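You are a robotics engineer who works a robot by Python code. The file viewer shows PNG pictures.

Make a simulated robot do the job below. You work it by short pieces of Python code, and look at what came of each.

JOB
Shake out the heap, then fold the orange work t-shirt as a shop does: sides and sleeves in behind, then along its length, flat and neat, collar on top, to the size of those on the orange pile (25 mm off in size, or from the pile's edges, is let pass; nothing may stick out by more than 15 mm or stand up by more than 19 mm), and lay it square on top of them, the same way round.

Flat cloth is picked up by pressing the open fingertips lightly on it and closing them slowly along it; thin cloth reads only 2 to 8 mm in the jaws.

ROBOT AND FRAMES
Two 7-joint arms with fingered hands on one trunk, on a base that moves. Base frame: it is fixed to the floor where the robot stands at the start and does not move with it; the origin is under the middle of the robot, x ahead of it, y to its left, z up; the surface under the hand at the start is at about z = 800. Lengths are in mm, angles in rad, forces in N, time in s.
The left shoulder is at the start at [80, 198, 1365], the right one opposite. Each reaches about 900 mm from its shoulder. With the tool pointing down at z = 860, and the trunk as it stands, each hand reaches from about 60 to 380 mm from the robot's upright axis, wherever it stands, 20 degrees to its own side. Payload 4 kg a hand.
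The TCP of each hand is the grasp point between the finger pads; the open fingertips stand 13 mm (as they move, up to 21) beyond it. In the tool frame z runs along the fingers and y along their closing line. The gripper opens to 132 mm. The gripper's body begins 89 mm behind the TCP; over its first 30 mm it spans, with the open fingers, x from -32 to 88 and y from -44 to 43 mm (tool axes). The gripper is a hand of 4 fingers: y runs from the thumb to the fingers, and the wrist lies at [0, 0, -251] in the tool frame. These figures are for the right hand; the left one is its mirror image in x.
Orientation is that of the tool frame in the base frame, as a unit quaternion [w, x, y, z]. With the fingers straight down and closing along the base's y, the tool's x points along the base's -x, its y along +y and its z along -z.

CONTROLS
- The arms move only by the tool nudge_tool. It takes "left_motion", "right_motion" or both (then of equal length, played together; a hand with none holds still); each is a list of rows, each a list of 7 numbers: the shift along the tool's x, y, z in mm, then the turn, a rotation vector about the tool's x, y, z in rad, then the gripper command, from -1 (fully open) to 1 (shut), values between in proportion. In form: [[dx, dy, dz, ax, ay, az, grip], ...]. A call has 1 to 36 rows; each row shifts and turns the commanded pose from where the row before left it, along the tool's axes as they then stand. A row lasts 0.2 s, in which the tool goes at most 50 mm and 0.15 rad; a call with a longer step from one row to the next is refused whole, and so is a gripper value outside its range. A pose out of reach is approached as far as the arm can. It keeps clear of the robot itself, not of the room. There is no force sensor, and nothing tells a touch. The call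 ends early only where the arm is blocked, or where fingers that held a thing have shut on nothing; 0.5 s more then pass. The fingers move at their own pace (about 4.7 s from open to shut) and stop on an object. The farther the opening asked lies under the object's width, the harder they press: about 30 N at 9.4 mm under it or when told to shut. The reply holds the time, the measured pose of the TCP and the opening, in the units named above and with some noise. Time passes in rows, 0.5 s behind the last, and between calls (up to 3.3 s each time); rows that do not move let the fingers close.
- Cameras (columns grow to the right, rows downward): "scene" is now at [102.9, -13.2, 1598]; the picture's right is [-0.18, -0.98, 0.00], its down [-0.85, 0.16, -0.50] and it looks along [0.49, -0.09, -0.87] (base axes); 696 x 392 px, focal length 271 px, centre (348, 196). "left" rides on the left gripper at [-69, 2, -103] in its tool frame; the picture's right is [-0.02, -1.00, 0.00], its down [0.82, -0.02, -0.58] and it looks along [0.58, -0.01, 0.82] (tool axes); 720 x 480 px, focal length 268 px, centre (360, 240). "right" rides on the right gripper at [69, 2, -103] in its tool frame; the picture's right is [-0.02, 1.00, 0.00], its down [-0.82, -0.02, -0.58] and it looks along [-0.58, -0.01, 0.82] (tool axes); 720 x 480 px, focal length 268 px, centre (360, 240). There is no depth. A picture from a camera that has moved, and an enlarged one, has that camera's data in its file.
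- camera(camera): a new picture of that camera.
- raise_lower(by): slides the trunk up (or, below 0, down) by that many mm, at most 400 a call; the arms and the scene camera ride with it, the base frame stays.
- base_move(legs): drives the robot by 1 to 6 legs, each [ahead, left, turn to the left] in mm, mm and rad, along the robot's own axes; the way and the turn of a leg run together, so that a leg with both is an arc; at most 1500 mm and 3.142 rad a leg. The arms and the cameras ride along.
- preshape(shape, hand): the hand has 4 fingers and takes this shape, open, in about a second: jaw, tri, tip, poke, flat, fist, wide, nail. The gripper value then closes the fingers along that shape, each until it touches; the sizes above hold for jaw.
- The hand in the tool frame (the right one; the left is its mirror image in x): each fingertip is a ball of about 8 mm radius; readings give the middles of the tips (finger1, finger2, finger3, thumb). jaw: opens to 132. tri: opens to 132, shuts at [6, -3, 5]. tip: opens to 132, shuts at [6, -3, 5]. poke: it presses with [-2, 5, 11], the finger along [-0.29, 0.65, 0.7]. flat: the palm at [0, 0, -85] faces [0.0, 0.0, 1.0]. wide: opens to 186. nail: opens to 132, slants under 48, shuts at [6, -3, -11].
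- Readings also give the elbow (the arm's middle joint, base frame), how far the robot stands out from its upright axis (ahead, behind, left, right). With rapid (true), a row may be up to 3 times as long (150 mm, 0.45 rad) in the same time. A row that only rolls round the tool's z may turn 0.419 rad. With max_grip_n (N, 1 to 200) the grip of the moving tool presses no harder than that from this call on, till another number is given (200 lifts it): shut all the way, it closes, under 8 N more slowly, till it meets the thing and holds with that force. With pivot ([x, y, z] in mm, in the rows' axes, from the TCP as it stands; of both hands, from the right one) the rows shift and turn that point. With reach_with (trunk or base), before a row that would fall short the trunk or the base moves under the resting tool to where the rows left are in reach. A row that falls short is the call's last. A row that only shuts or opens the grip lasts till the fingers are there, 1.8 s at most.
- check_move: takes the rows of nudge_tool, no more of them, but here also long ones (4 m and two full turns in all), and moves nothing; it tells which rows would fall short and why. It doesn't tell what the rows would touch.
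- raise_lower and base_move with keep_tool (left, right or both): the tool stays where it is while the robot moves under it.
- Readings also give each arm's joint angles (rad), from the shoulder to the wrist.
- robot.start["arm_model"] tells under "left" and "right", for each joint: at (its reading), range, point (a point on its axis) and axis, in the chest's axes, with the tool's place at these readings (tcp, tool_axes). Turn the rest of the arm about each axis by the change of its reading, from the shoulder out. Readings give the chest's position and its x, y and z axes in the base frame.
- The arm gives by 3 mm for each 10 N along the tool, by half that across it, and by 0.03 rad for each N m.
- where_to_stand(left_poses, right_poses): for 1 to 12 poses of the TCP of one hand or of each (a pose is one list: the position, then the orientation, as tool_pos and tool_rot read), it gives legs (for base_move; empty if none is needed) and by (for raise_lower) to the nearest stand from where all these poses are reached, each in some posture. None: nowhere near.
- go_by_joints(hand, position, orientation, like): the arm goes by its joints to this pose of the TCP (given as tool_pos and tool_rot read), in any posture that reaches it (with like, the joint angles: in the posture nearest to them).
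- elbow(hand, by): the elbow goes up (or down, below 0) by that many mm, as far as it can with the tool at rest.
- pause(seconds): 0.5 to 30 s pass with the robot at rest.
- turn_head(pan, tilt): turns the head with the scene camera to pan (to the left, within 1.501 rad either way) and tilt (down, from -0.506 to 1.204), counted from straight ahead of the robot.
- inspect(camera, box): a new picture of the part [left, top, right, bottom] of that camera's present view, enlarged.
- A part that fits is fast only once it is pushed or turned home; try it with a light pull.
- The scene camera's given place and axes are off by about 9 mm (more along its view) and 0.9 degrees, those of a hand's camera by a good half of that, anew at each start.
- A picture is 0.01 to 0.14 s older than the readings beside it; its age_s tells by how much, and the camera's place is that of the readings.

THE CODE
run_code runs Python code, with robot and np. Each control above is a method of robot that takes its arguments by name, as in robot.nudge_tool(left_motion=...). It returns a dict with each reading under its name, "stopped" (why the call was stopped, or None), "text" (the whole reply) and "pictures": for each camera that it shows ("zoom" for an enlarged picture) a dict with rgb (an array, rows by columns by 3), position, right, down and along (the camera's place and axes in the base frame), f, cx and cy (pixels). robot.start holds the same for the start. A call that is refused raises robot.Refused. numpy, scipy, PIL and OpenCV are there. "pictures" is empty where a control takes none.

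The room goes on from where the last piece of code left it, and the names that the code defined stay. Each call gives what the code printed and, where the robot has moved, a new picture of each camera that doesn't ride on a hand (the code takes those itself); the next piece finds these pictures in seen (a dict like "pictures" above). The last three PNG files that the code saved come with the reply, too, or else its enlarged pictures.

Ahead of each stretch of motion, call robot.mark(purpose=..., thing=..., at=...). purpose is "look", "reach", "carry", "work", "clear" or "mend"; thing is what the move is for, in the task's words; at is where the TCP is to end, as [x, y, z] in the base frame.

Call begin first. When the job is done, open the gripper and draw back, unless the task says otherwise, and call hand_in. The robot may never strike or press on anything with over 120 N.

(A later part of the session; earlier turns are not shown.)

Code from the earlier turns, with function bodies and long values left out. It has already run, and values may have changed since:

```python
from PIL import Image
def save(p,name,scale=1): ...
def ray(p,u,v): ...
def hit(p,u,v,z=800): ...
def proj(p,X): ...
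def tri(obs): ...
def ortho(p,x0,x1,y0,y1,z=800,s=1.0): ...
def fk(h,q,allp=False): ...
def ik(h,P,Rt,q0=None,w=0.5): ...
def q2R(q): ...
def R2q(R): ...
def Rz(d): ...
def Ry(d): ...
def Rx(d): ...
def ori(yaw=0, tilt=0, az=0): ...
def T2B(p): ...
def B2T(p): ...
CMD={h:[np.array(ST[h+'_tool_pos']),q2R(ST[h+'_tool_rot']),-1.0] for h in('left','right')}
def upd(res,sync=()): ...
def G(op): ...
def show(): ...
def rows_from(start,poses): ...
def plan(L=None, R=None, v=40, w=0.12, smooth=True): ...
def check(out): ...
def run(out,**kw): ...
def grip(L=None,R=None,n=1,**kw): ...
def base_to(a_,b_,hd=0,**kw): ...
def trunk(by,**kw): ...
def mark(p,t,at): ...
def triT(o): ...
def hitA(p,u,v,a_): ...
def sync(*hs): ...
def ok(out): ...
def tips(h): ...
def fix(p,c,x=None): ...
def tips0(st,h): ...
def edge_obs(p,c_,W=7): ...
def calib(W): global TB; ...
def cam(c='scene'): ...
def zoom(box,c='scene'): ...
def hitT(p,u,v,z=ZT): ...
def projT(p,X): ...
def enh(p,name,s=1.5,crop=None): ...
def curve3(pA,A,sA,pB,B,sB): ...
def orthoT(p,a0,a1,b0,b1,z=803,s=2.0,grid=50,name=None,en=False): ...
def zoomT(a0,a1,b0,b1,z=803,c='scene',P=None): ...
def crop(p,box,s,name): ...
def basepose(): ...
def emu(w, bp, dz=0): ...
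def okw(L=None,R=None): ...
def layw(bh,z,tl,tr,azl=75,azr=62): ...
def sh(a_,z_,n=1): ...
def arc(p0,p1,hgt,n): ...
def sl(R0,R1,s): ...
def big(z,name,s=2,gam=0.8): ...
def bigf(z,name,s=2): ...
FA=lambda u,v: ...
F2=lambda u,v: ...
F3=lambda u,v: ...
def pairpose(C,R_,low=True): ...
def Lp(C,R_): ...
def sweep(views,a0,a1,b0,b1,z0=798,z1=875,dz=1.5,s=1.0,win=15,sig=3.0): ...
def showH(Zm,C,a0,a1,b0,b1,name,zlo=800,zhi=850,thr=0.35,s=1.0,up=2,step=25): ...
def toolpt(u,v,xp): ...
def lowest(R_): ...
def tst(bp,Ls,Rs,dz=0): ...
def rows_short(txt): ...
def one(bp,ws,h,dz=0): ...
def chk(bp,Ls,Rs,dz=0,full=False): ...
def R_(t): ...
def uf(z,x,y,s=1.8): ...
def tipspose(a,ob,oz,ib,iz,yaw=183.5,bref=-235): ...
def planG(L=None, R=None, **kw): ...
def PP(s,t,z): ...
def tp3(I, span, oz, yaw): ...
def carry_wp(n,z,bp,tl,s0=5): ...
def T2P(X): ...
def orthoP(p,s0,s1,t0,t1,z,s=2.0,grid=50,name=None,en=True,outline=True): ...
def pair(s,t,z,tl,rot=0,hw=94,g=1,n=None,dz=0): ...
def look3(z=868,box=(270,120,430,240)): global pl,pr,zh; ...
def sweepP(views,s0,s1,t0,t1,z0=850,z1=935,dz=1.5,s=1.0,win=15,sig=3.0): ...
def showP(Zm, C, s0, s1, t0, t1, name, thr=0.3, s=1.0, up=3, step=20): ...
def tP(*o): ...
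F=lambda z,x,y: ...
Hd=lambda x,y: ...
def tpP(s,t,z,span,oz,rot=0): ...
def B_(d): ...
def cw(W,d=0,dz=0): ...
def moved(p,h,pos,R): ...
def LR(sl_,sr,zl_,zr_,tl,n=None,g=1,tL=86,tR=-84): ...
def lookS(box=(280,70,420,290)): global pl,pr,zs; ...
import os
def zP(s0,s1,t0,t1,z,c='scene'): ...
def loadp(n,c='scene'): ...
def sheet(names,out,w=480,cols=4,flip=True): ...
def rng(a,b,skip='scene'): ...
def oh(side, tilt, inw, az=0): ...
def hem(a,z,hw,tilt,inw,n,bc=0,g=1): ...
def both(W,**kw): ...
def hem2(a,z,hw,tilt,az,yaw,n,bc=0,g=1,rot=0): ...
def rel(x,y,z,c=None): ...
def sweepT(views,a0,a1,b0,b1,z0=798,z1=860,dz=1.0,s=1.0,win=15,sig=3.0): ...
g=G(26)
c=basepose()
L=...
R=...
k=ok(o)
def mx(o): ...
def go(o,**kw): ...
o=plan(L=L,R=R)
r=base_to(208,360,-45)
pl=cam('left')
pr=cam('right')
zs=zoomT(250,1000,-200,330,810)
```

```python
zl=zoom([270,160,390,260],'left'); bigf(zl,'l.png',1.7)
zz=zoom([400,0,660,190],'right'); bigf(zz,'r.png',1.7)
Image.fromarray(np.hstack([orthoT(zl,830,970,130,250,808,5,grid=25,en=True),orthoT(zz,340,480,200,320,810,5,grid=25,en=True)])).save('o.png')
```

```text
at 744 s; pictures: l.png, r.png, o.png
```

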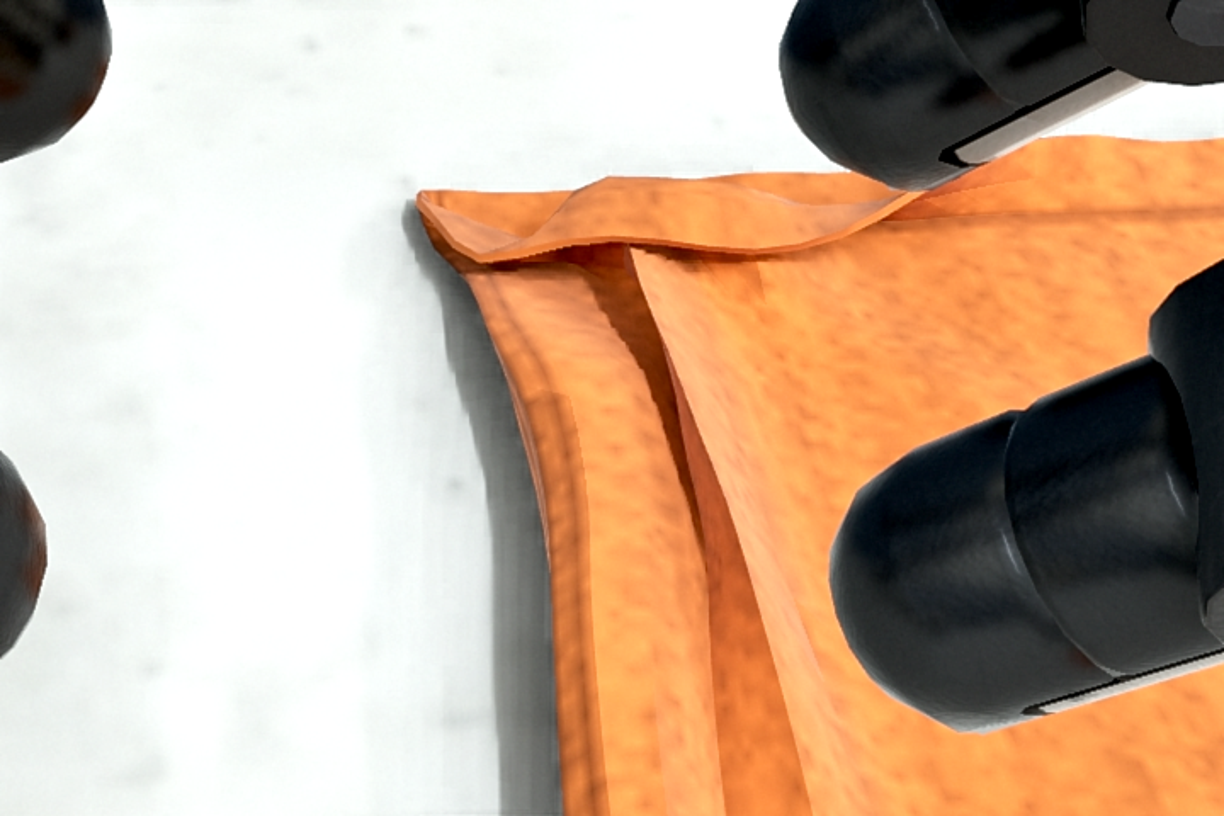

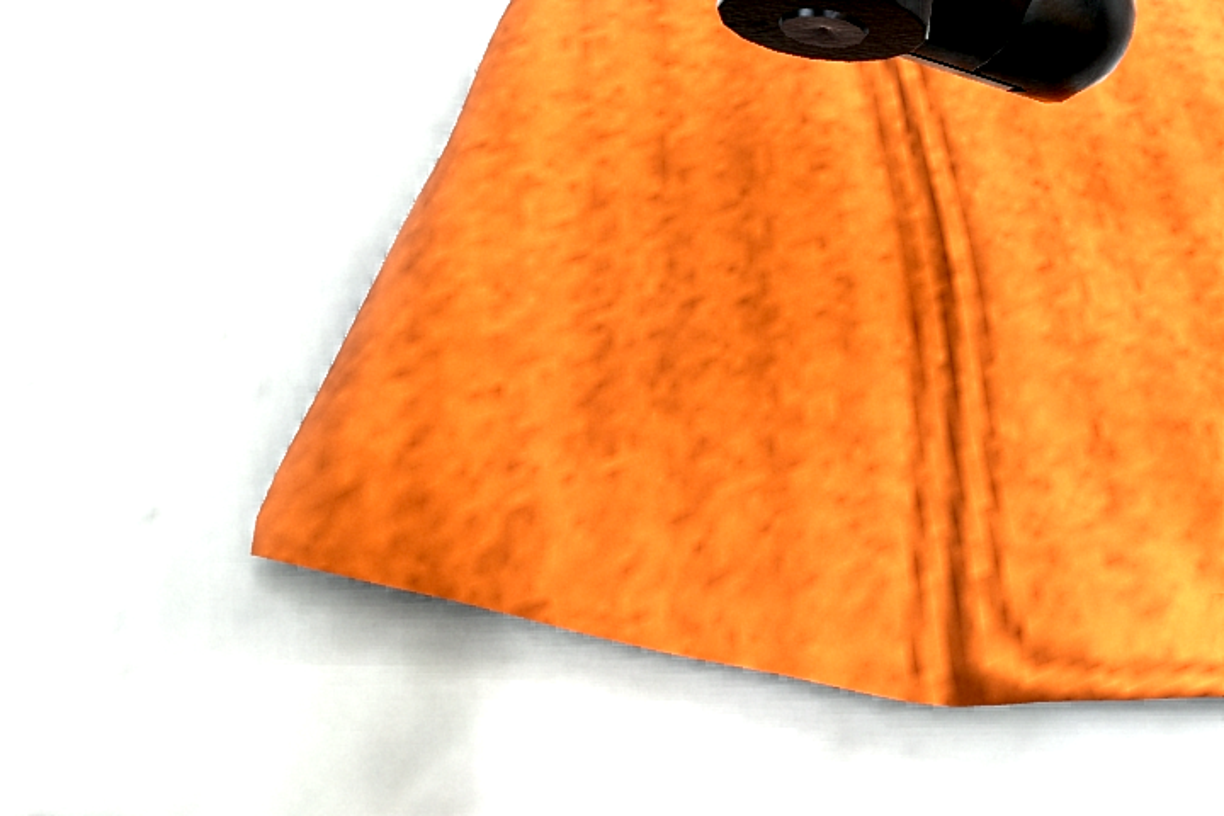

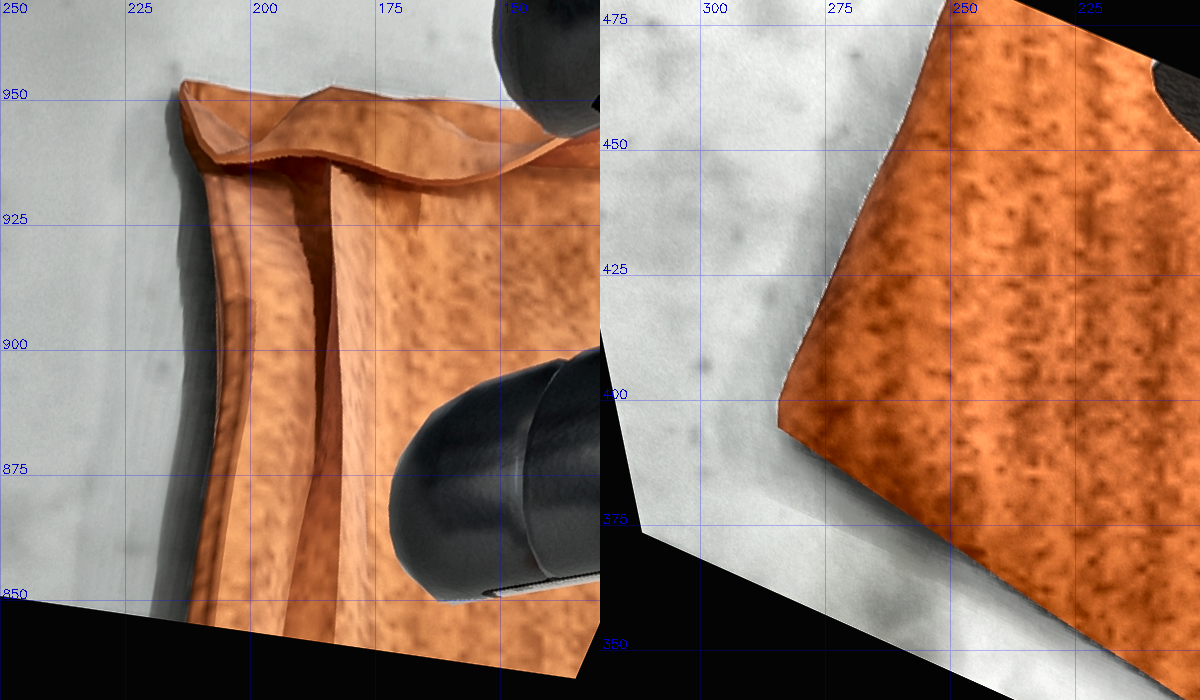

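```python
wl=np.array([912,205,814.8]); Rl=ori(180); wr=np.array([423,268,819.5]); Rr=ori(-23)
L=[(wl+[-12,4,50],ori(180,3,0),G(44),5),(wl+[0,0,10],Rl,G(44),2),(wl,Rl,G(44),2)]
R=[(wr+[-4,-14,50],Rr,G(40),5),(wr+[0,0,10],Rr,G(40),2),(wr,Rr,G(40),2)]
o=plan(L=L,R=R)
mark('reach','orange work t-shirt: left hem corner and left sleeve',wl)
if go(o):
    zl=zoom([240,130,480,290],'left'); zz=zoom([240,130,480,290],'right')
    Image.fromarray(np.hstack([zl['rgb'][::-1,::-1],zz['rgb'][::-1,::-1]]).astype('uint8')).save('h.png')
```

```text
t 746.4 stopped None base T [200.1  366.71] hdg -44.6 chest z 1330.7
left T [913.9  205.31 815.9 ] cmd [912.  205.  814.8] z [ 0.   -0.01 -1.  ] y [ 0.   -1.    0.01] open 44.8 q [0.332, 0.766, 0.166, 0.525, 2.606, 1.751, 1.475] elb [ 642.04  335.69 1139.  ]
right T [423.55 268.82 819.5 ] cmd [423.  268.  819.5] z [-0. -0. -1.] y [ 0.39  0.92 -0.  ] open 40.6 q [-1.094, -0.358, 0.6, 1.616, 2.248, 2.368, 1.398] elb [ 134.46  175.46 1019.  ]
at 747 s; pictures: scene, h.png
```

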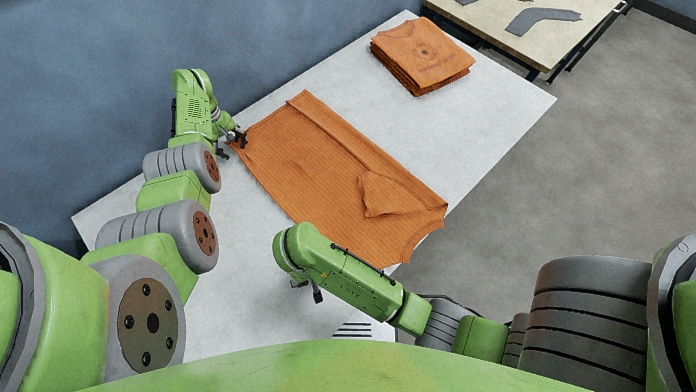

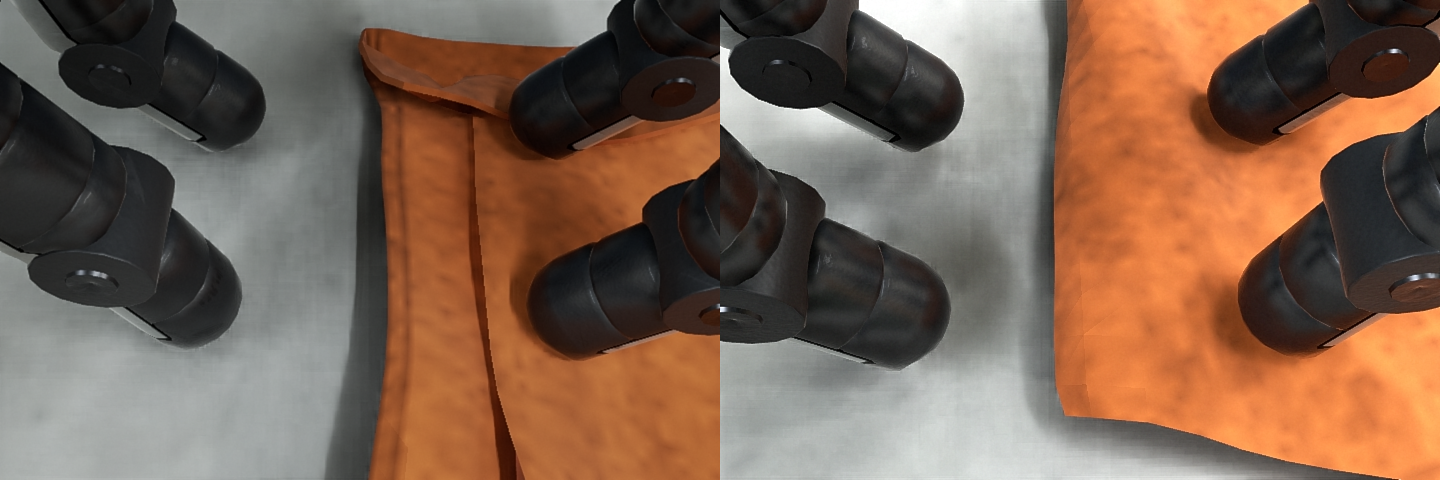

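```python
dl=np.array([0,-10,0.]); dr=-9*Rr[:,1]
L=[(wl+dl,None,1,7),(None,None,1,3),(wl+[0,-22,42],ori(180,8,0),1,3)]
R=[(wr+dr,None,1,7),(None,None,1,3),(wr+[-4,-30,55],ori(-18,4,-45),1,3)]
o=plan(L=L,R=R,smooth=False)
mark('work','orange work t-shirt: fold the left side in',[916,40,831])
if go(o):
    pl=cam('left'); pr=cam('right'); Image.fromarray(np.hstack([pl['rgb'][::-1,::-1],pr['rgb'][::-1,::-1]]).astype('uint8')).save('h.png')
    zs=zoomT(250,1000,-200,330,810); big(zs,'z.png',2)
```

```text
t 749.9 stopped None base T [200.19 366.75] hdg -44.6 chest z 1330.6
left T [913.25 184.52 856.6 ] cmd [912.  183.  856.8] z [ 0.14 -0.   -0.99] y [ 0. -1.  0.] open 0.0 q [0.269, 0.546, 0.372, 0.747, 2.48, 1.871, 1.48] elb [ 607.35  335.17 1114.  ]
right T [420.17 238.92 874.1 ] cmd [419.  238.  874.5] z [ 0.05 -0.05 -1.  ] y [ 0.31  0.95 -0.03] open 0.0 q [-1.054, -0.504, 0.819, 1.674, 2.044, 2.555, 1.108] elb [ 124.08  171.82 1035.  ]
at 750 s; pictures: scene, h.png, z.png
```

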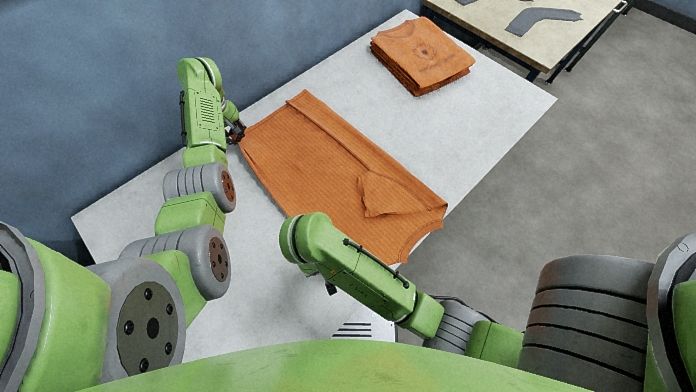

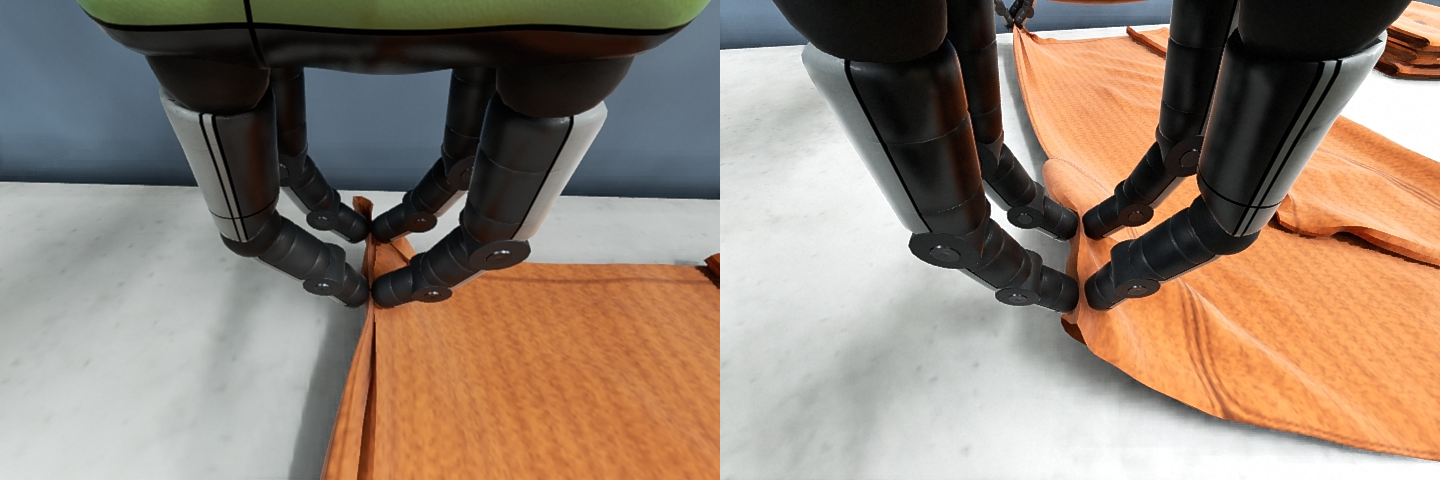

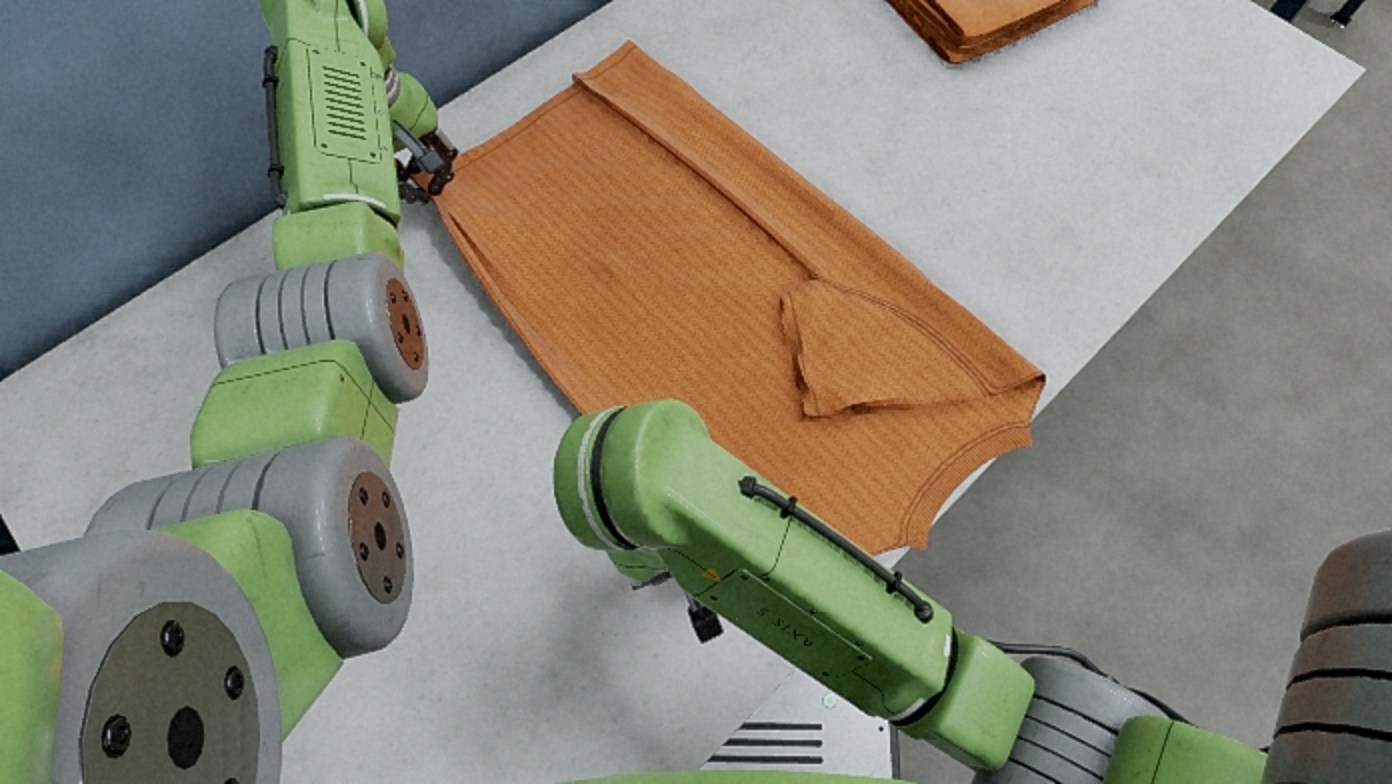

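```python
L=[(np.array([913,152,862.]),ori(180,12,0),1,2),(np.array([914,112,864.]),ori(180,16,-3),1,3),(np.array([916,82,848.]),ori(180,19,-5),1,2),(np.array([917,68,836.]),ori(180,21,-6),1,2)]
R=[(np.array([418,192,902.]),ori(-10,8,-45),1,2),(np.array([418,122,920.]),ori(5,8,-45),1,3),(np.array([420,52,888.]),ori(17,4,90),1,2),(np.array([420,12,848.]),ori(23,14,113),1,2)]
o=plan(L=L,R=R)
if go(o):
    pl=cam('left'); pr=cam('right'); Image.fromarray(np.hstack([pl['rgb'][::-1,::-1],pr['rgb'][::-1,::-1]]).astype('uint8')).save('h.png')
    zs=zoomT(250,1000,-200,230,810); big(zs,'z.png',2); orthoT(zs,250,1000,-300,300,809,1.4,name='o.png',en=True)
```

```text
t 752.5 stopped None base T [200.1  366.71] hdg -44.6 chest z 1330.6
left T [917.98  68.43 836.  ] cmd [917.  68. 836.] z [ 0.35 -0.04 -0.93] y [-0.   -1.    0.04] open 0.0 q [0.063, 0.763, 0.117, 0.62, 2.517, 1.422, 1.929] elb [ 599.01  277.13 1130.  ]
right T [420.27  12.88 848.6 ] cmd [420.  12. 848.] z [-0.09  0.22 -0.97] y [-0.38  0.89  0.24] open 0.0 q [-0.195, -0.361, 1.091, 1.03, 2.257, 2.555, -0.401] elb [ 185.19  127.57 1072.  ]
at 754 s; pictures: scene, h.png, z.png, o.png
```

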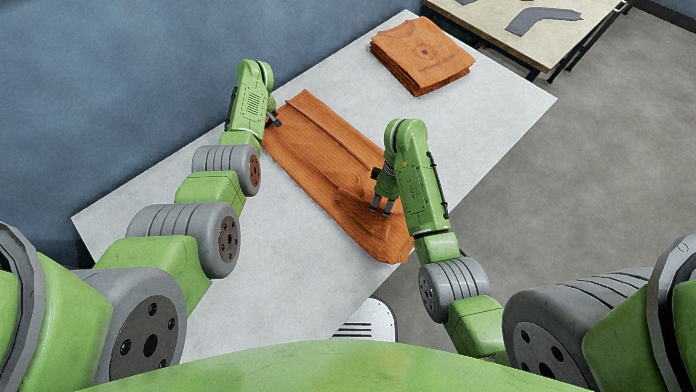

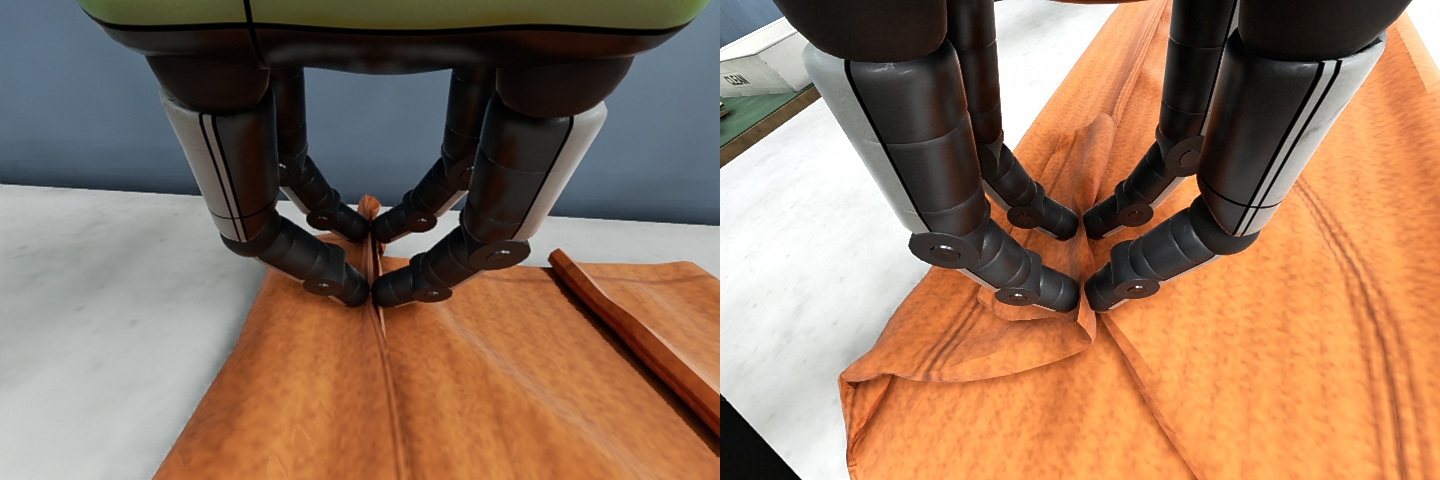

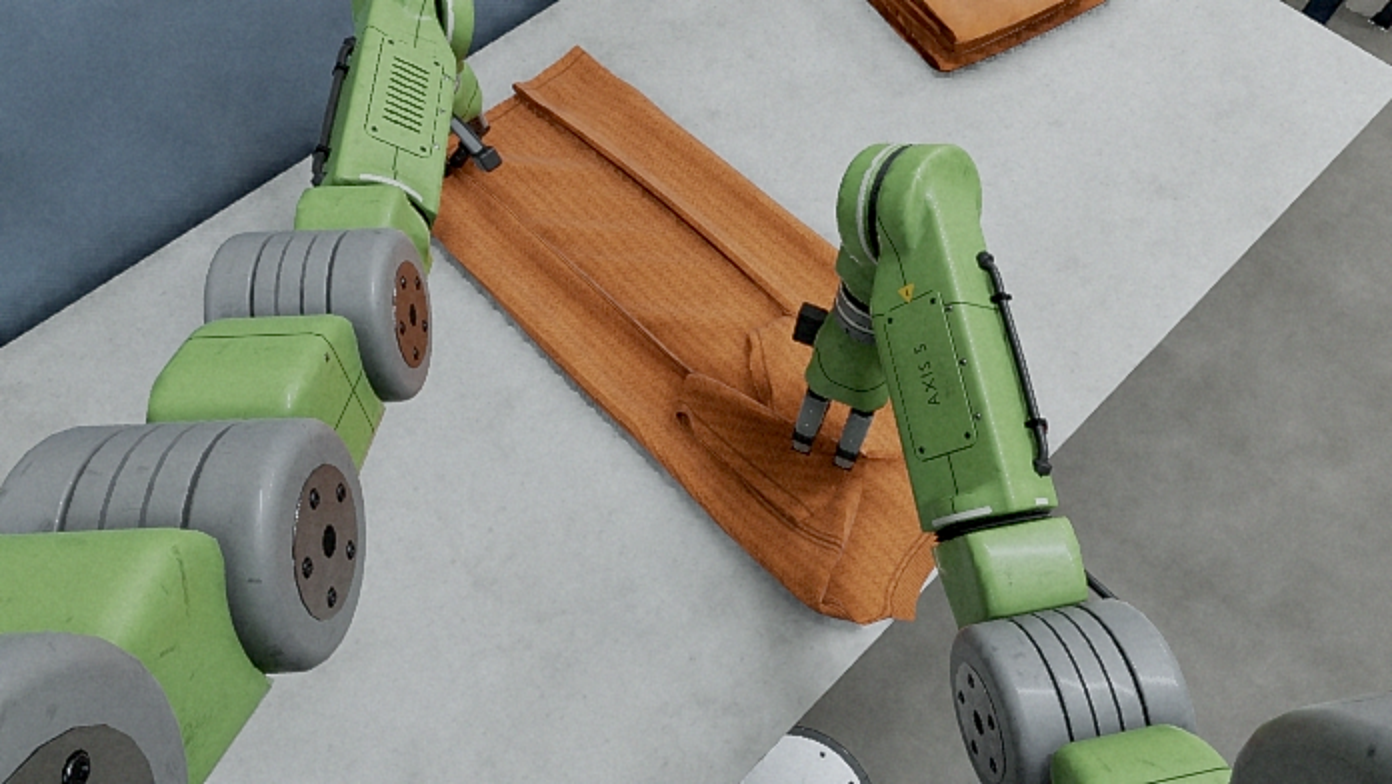

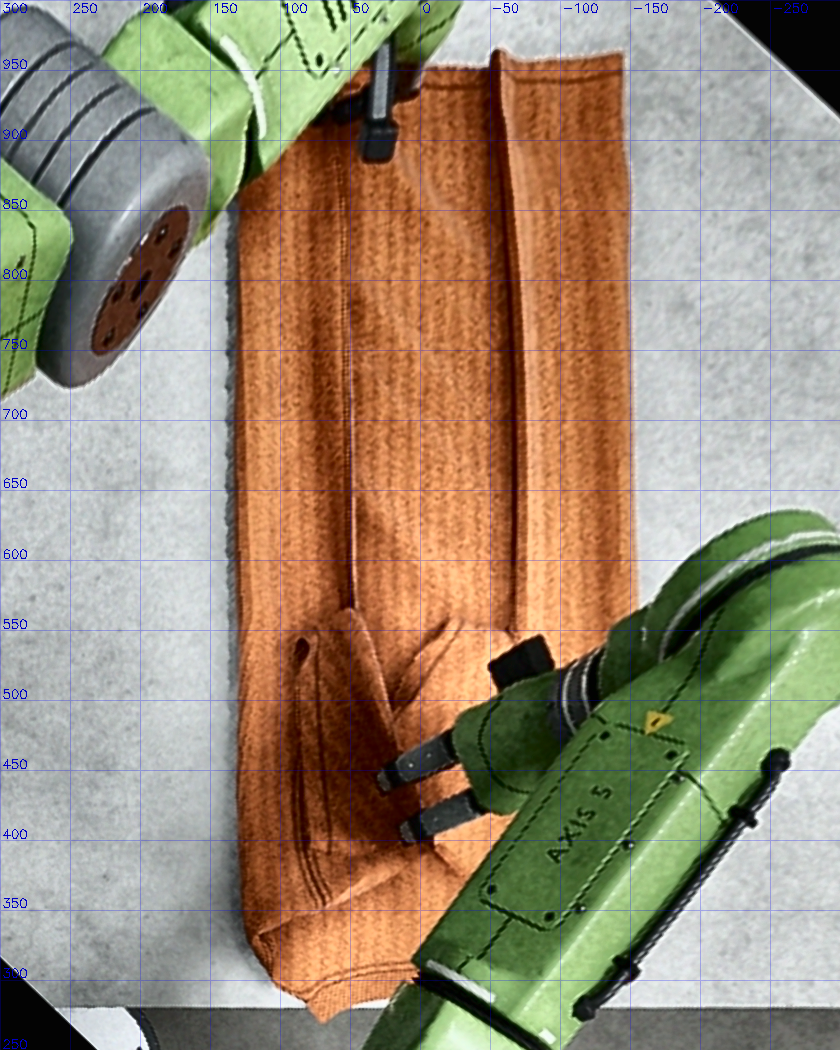

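```python
L=[(np.array([918,50,831.]),ori(180,23,-3),1,3)]
R=[(np.array([421,-8,836.]),ori(23,22,113),1,3)]
o=plan(L=L,R=R)
if go(o):
    pl=cam('left'); pr=cam('right'); Image.fromarray(np.hstack([pl['rgb'][::-1,::-1],pr['rgb'][::-1,::-1]]).astype('uint8')).save('h.png')
    zs=zoomT(250,1000,-200,230,810); big(zs,'z.png',2); orthoT(zs,250,1000,-300,300,809,1.4,name='o.png',en=True)
```

```text
t 757.0 stopped None base T [200.19 366.75] hdg -44.6 chest z 1333.5
left T [920.16  50.75 830.7 ] cmd [918.  50. 831.] z [ 0.39 -0.02 -0.92] y [-0.   -1.    0.03] open 0.0 q [0.028, 0.881, 0.023, 0.496, 2.501, 1.29, 2.051] elb [ 604.03  259.82 1151.  ]
right T [422.14  -7.24 836.1 ] cmd [421.  -8. 836.] z [-0.14  0.34 -0.93] y [-0.36  0.85  0.37] open 0.0 q [-0.117, -0.178, 1.019, 0.808, 2.276, 2.597, -0.504] elb [ 213.82   97.35 1083.  ]
at 757 s; pictures: scene, h.png, z.png, o.png
```

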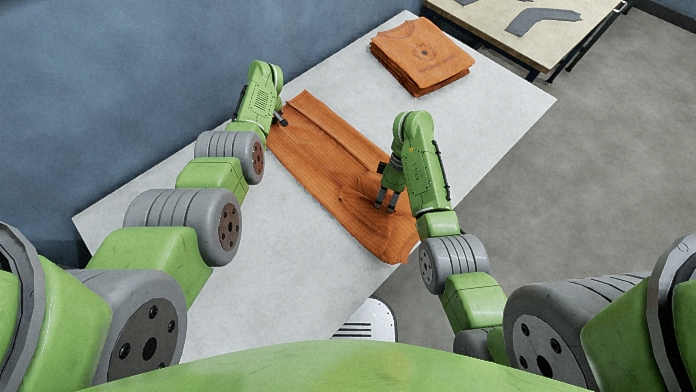

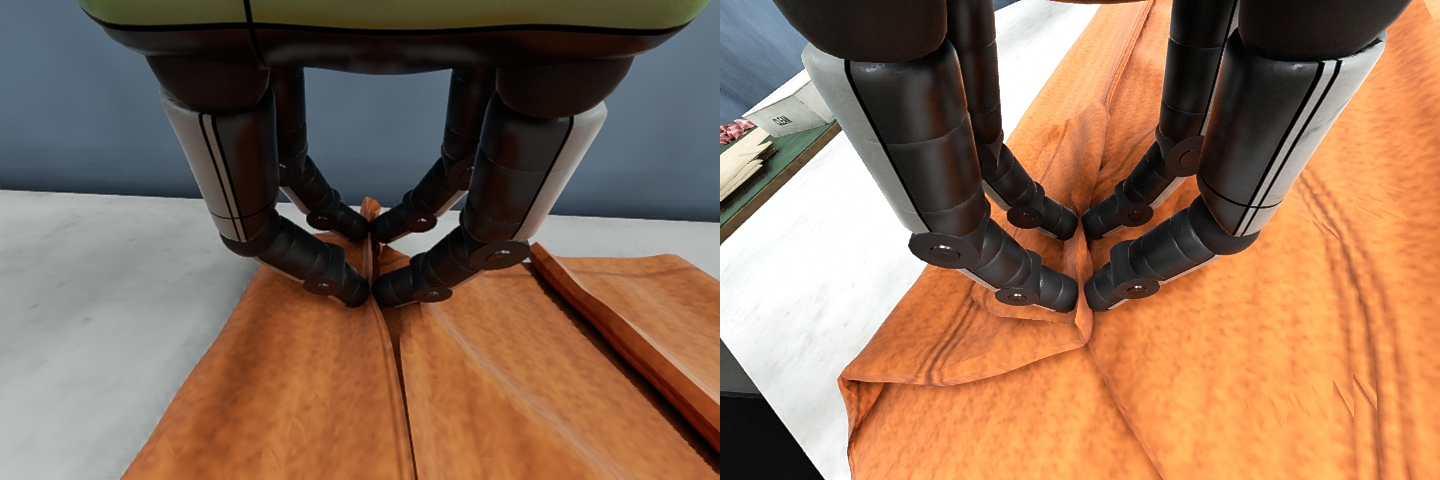

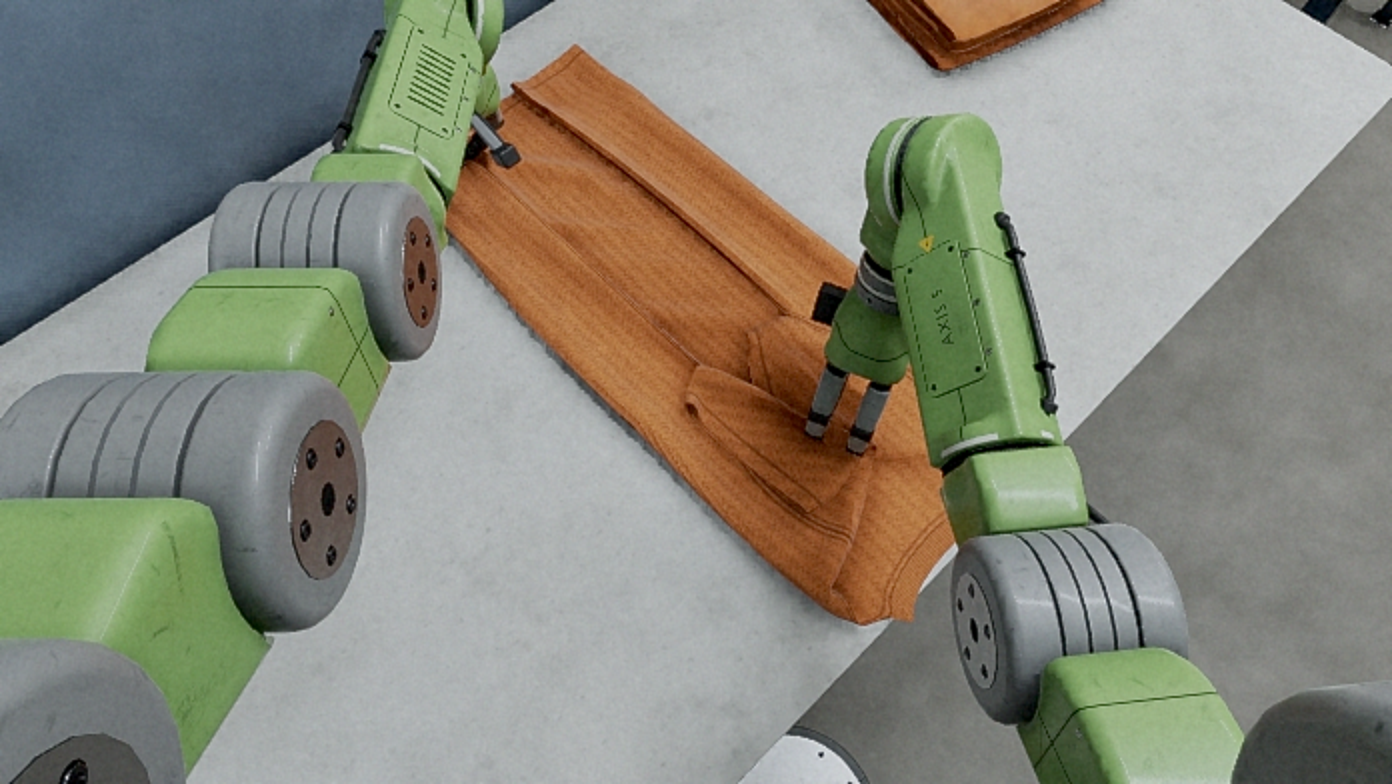

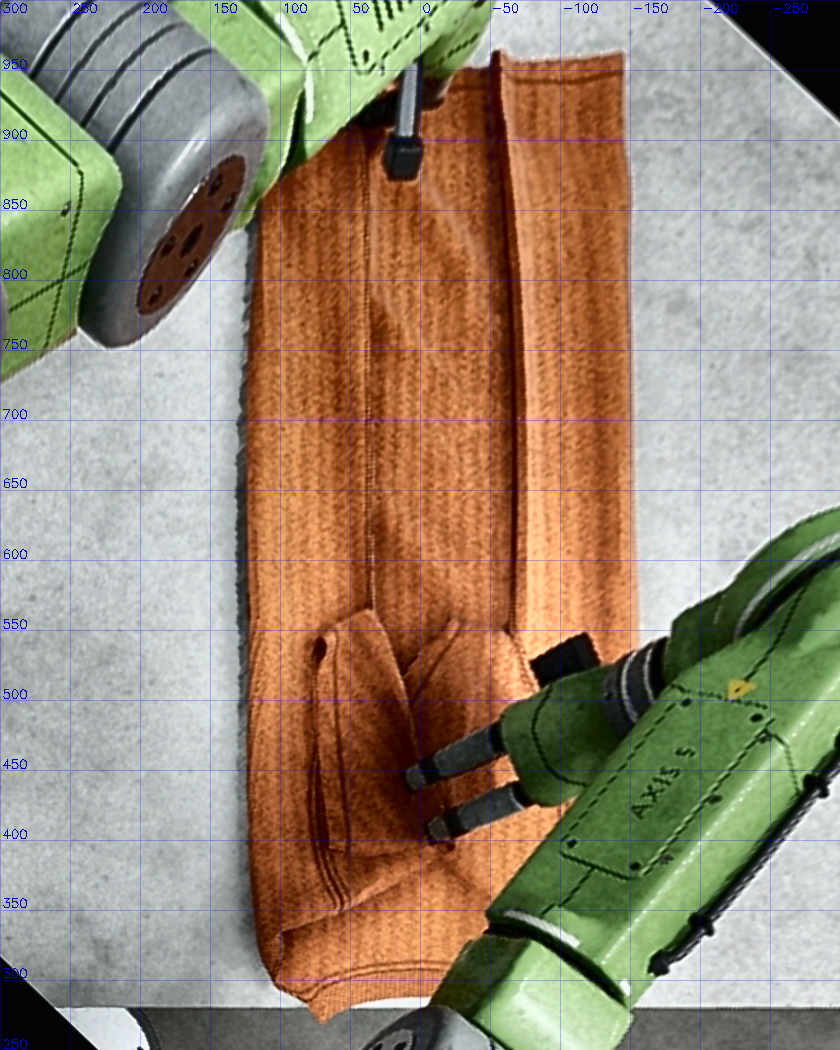

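```python
g=G(30)
R=[(np.array([418,-7,839.]),None,g,6),(np.array([416,-10,868.]),ori(20,18,113),g,2),(np.array([412,40,890.]),ori(2,0,0),G(40),4)]
o=plan(R=R)
mark('reach','orange work t-shirt: left cuff',[412,55,830])
if go(o):
    pr=cam('right'); bigf(pr,'r.png',1.8)
    zs=zoomT(250,600,-180,160,815); big(zs,'z.png',2)
```

```text
t 760.6 stopped None base T [200.1  366.71] hdg -44.6 chest z 1333.5
left T [919.94  51.1  830.7 ] cmd [918.  50. 831.] z [ 0.39 -0.02 -0.92] y [-0.   -1.    0.03] open 0.0 q [0.028, 0.887, 0.019, 0.49, 2.501, 1.286, 2.053] elb [ 604.37  258.87 1152.  ]
right T [413.09  40.57 889.9 ] cmd [412.  40. 890.] z [ 0. -0. -1.] y [-0.04  1.   -0.  ] open 39.5 q [-0.363, -0.569, 1.072, 1.45, 2.124, 2.538, 0.106] elb [ 139.1   162.25 1062.  ]
at 761 s; pictures: scene, r.png, z.png
```

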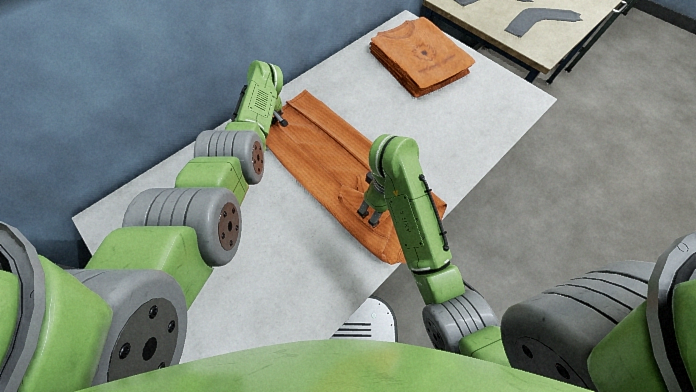

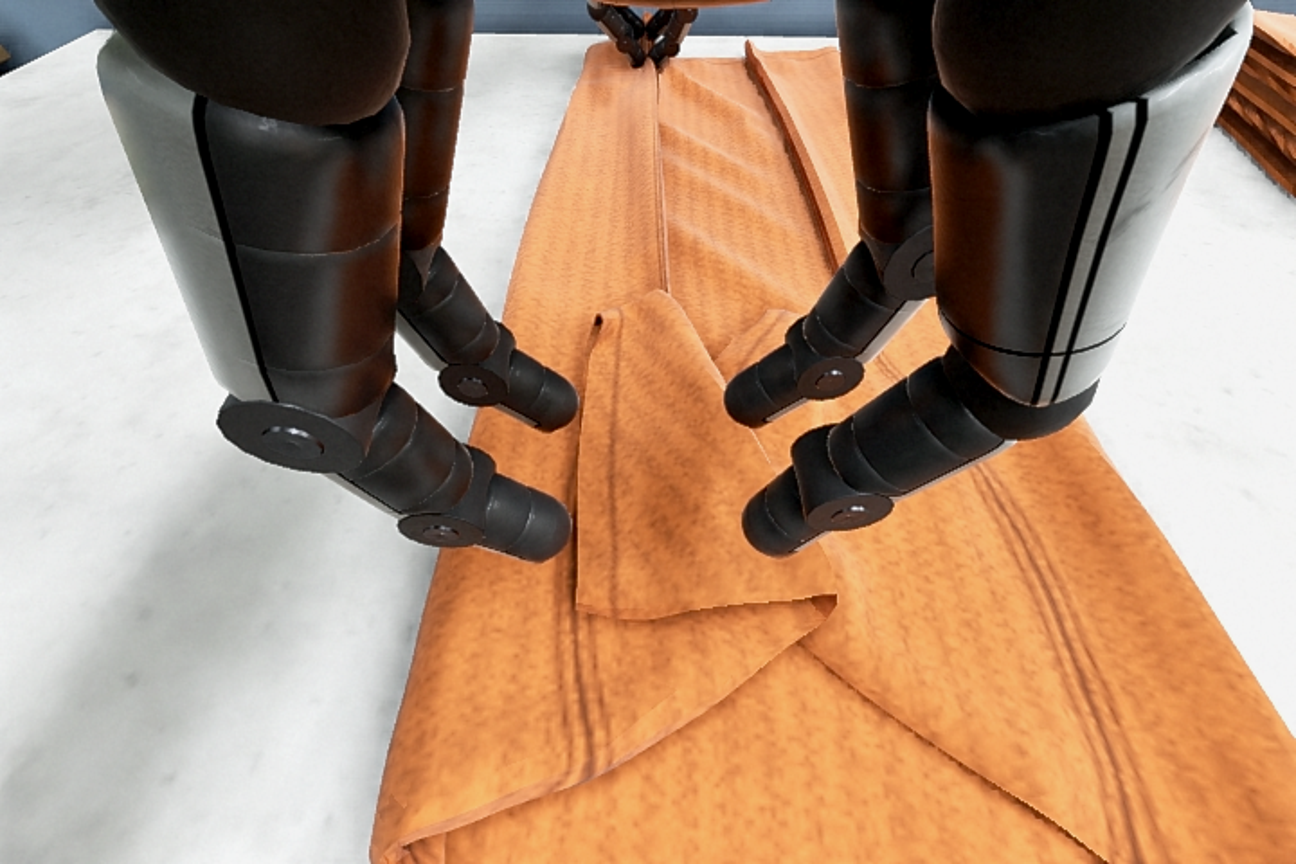

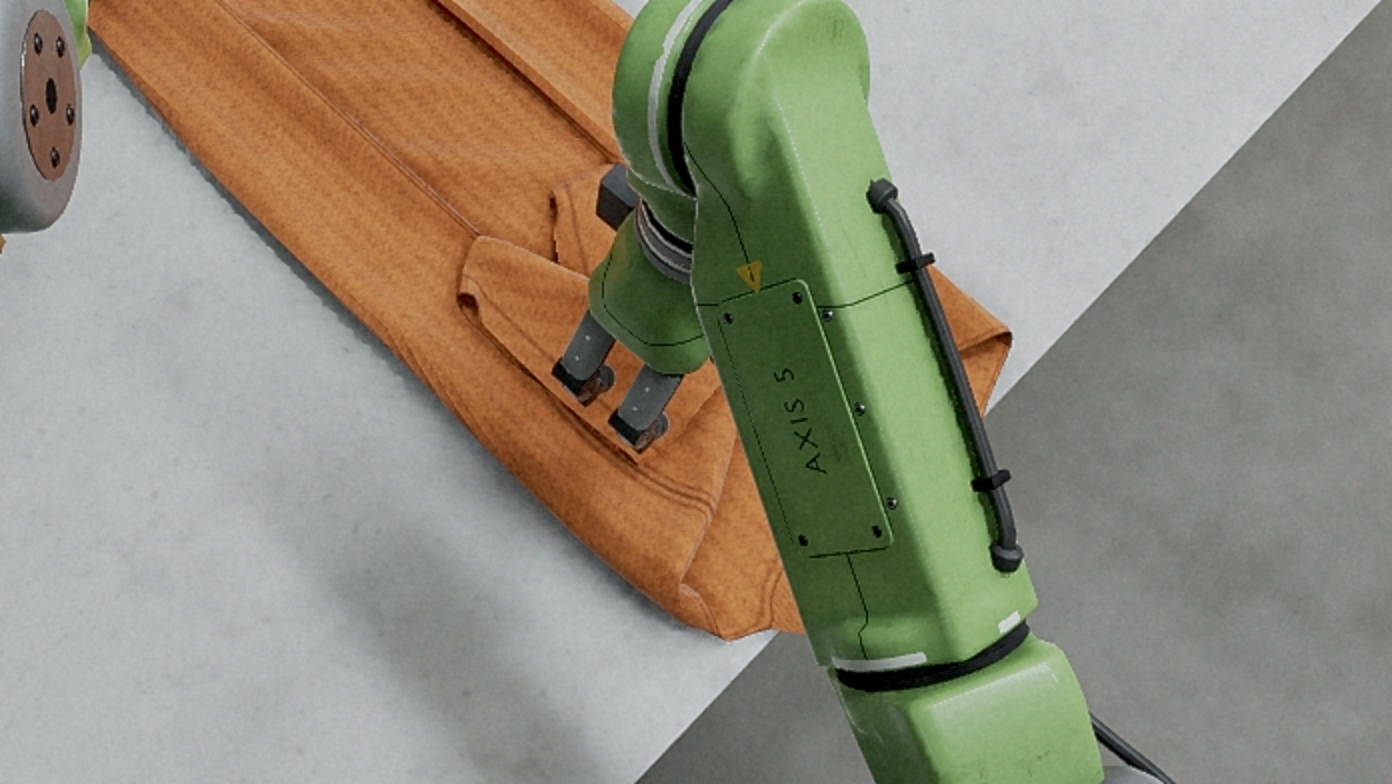

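```python
print(triT([uf(pr,576,607),(zs,637/2,463/2)]))
print(triT([uf(pr,598,317),(zs,460/2,297/2)]))
print(triT([uf(pr,590,783),(zs,712/2,507/2)]))
Zm,C=sweepT([pr,zs],300,480,-30,135,800,850); showH(Zm,C,300,480,-30,135,'o.png',800,845,0.3,1.0,5,10)
```

```text
(array([398.14,  67.29, 807.78]), array([0.7, 0.7]))
(array([542.57,  70.28, 816.63]), array([1.8, 1.8]))
(array([348.05,  57.9 , 818.7 ]), array([2.8, 2.8]))
at 761 s; pictures: o.png
```

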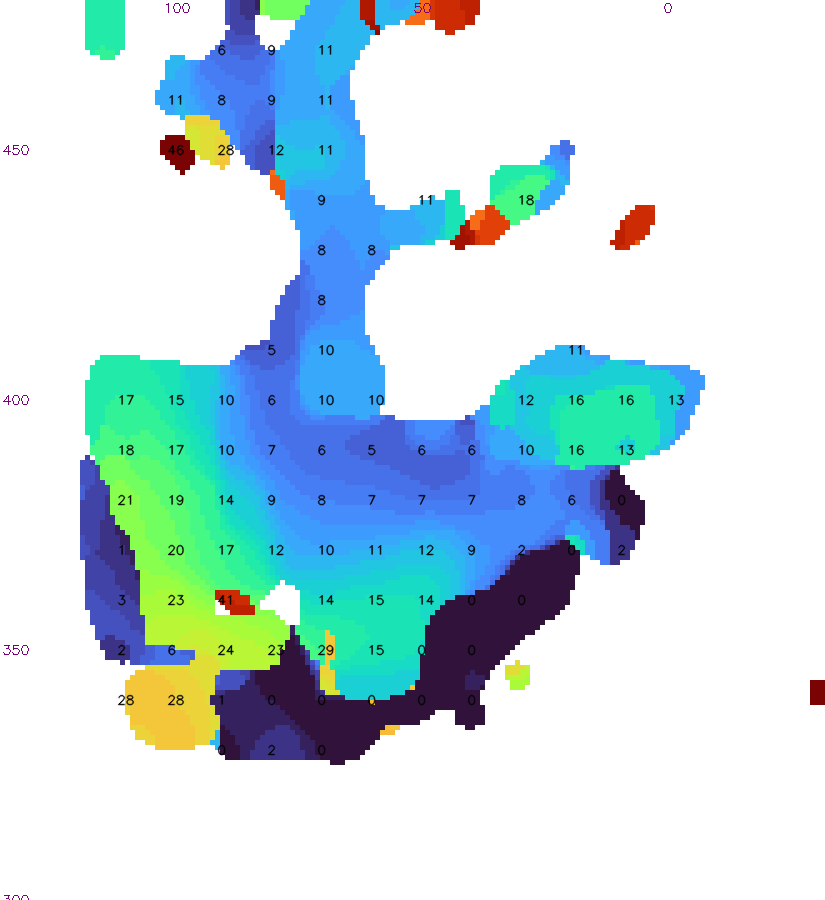

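```python
w=np.array([421,57,825.5]); R0=ori(1); g=G(36)
o=plan(R=[(w+[0,-2,14],R0,g,3),(w,R0,g,2),(w+[0,0,-1],None,1,9),(w+[2,-14,36],None,1,3)],smooth=False)
if go(o):
    pr=cam('right'); bigf(pr,'r.png',1.8)
```

```text
t 767.0 stopped None base T [200.1  366.71] hdg -44.6 chest z 1333.5
left T [920.06  51.03 830.9 ] cmd [918.  50. 831.] z [ 0.39 -0.02 -0.92] y [-0.   -1.    0.03] open 0.0 q [0.028, 0.885, 0.021, 0.492, 2.501, 1.286, 2.053] elb [ 604.03  259.82 1152.  ]
right T [423.96  43.43 861.2 ] cmd [423.   43.  861.5] z [-0. -0. -1.] y [-0.02  1.   -0.  ] open 0.0 q [-0.384, -0.478, 0.927, 1.452, 2.199, 2.44, 0.22] elb [ 145.14  160.14 1049.  ]
at 767 s; pictures: scene, r.png
```

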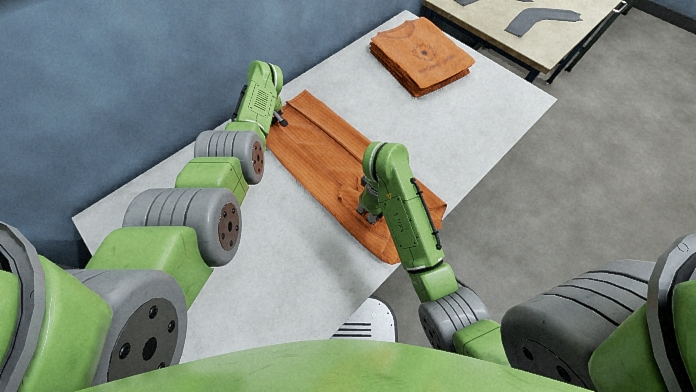

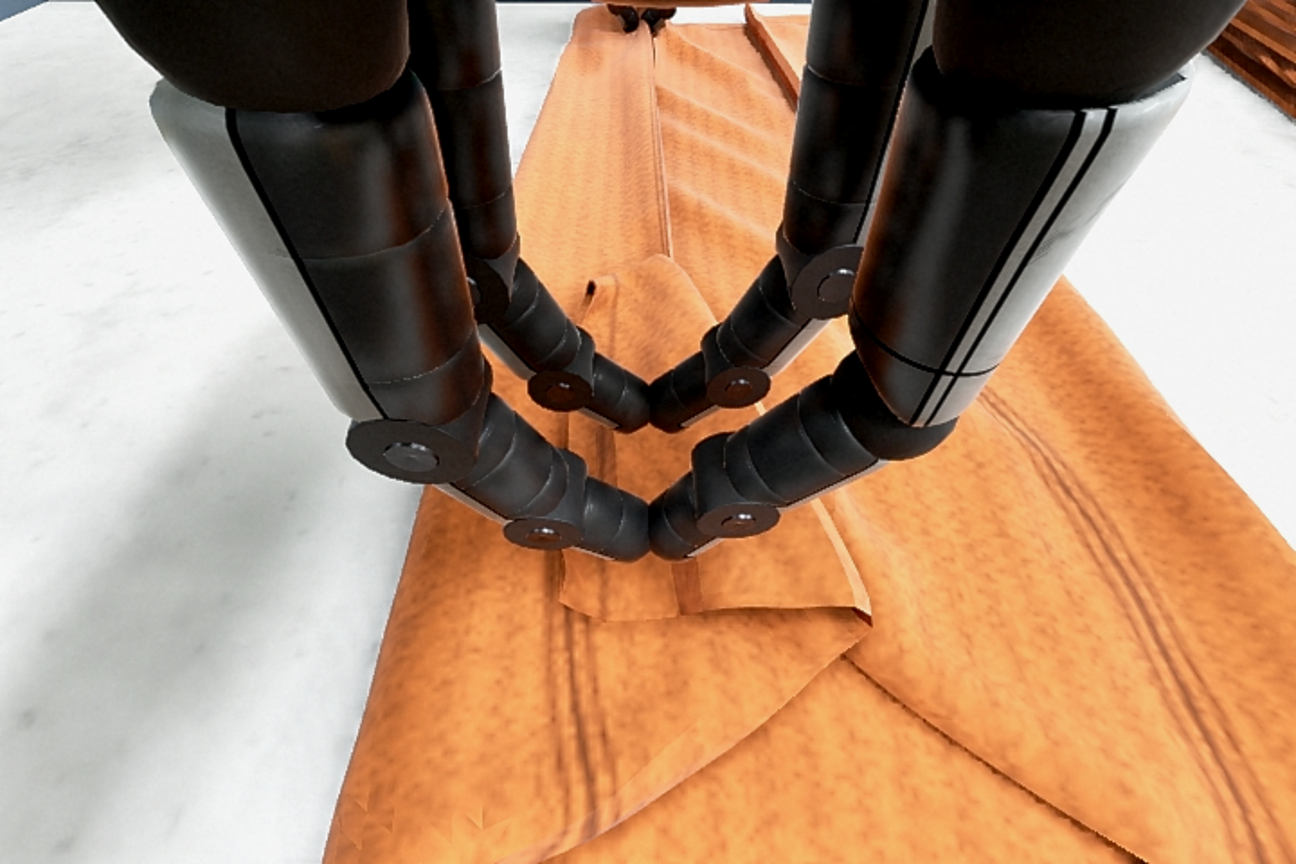

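```python
fz=sorted([f for f in os.listdir('pics') if f.endswith('_right.png')],key=lambda f:int(f.split('_')[0])); print(fz[-4:])
pA=loadp(fz[-2][:-4],'right'); pB=loadp(fz[-3][:-4],'right')
Zm,C=sweepT([pr,pA,pB],330,430,-110,135,796,840,0.5); showH(Zm,C,330,430,-110,135,'o.png',800,835,0.3,1.0,5,10)
print(triT([uf(pr,560,600),uf(pA,576,607)]))
```

```text
['2245_right.png', '2252_right.png', '2258_right.png', '2264_right.png']
(array([ 347.48,   40.08, 1000.2 ]), array([1.6, 1.6]))
at 767 s; pictures: o.png
```

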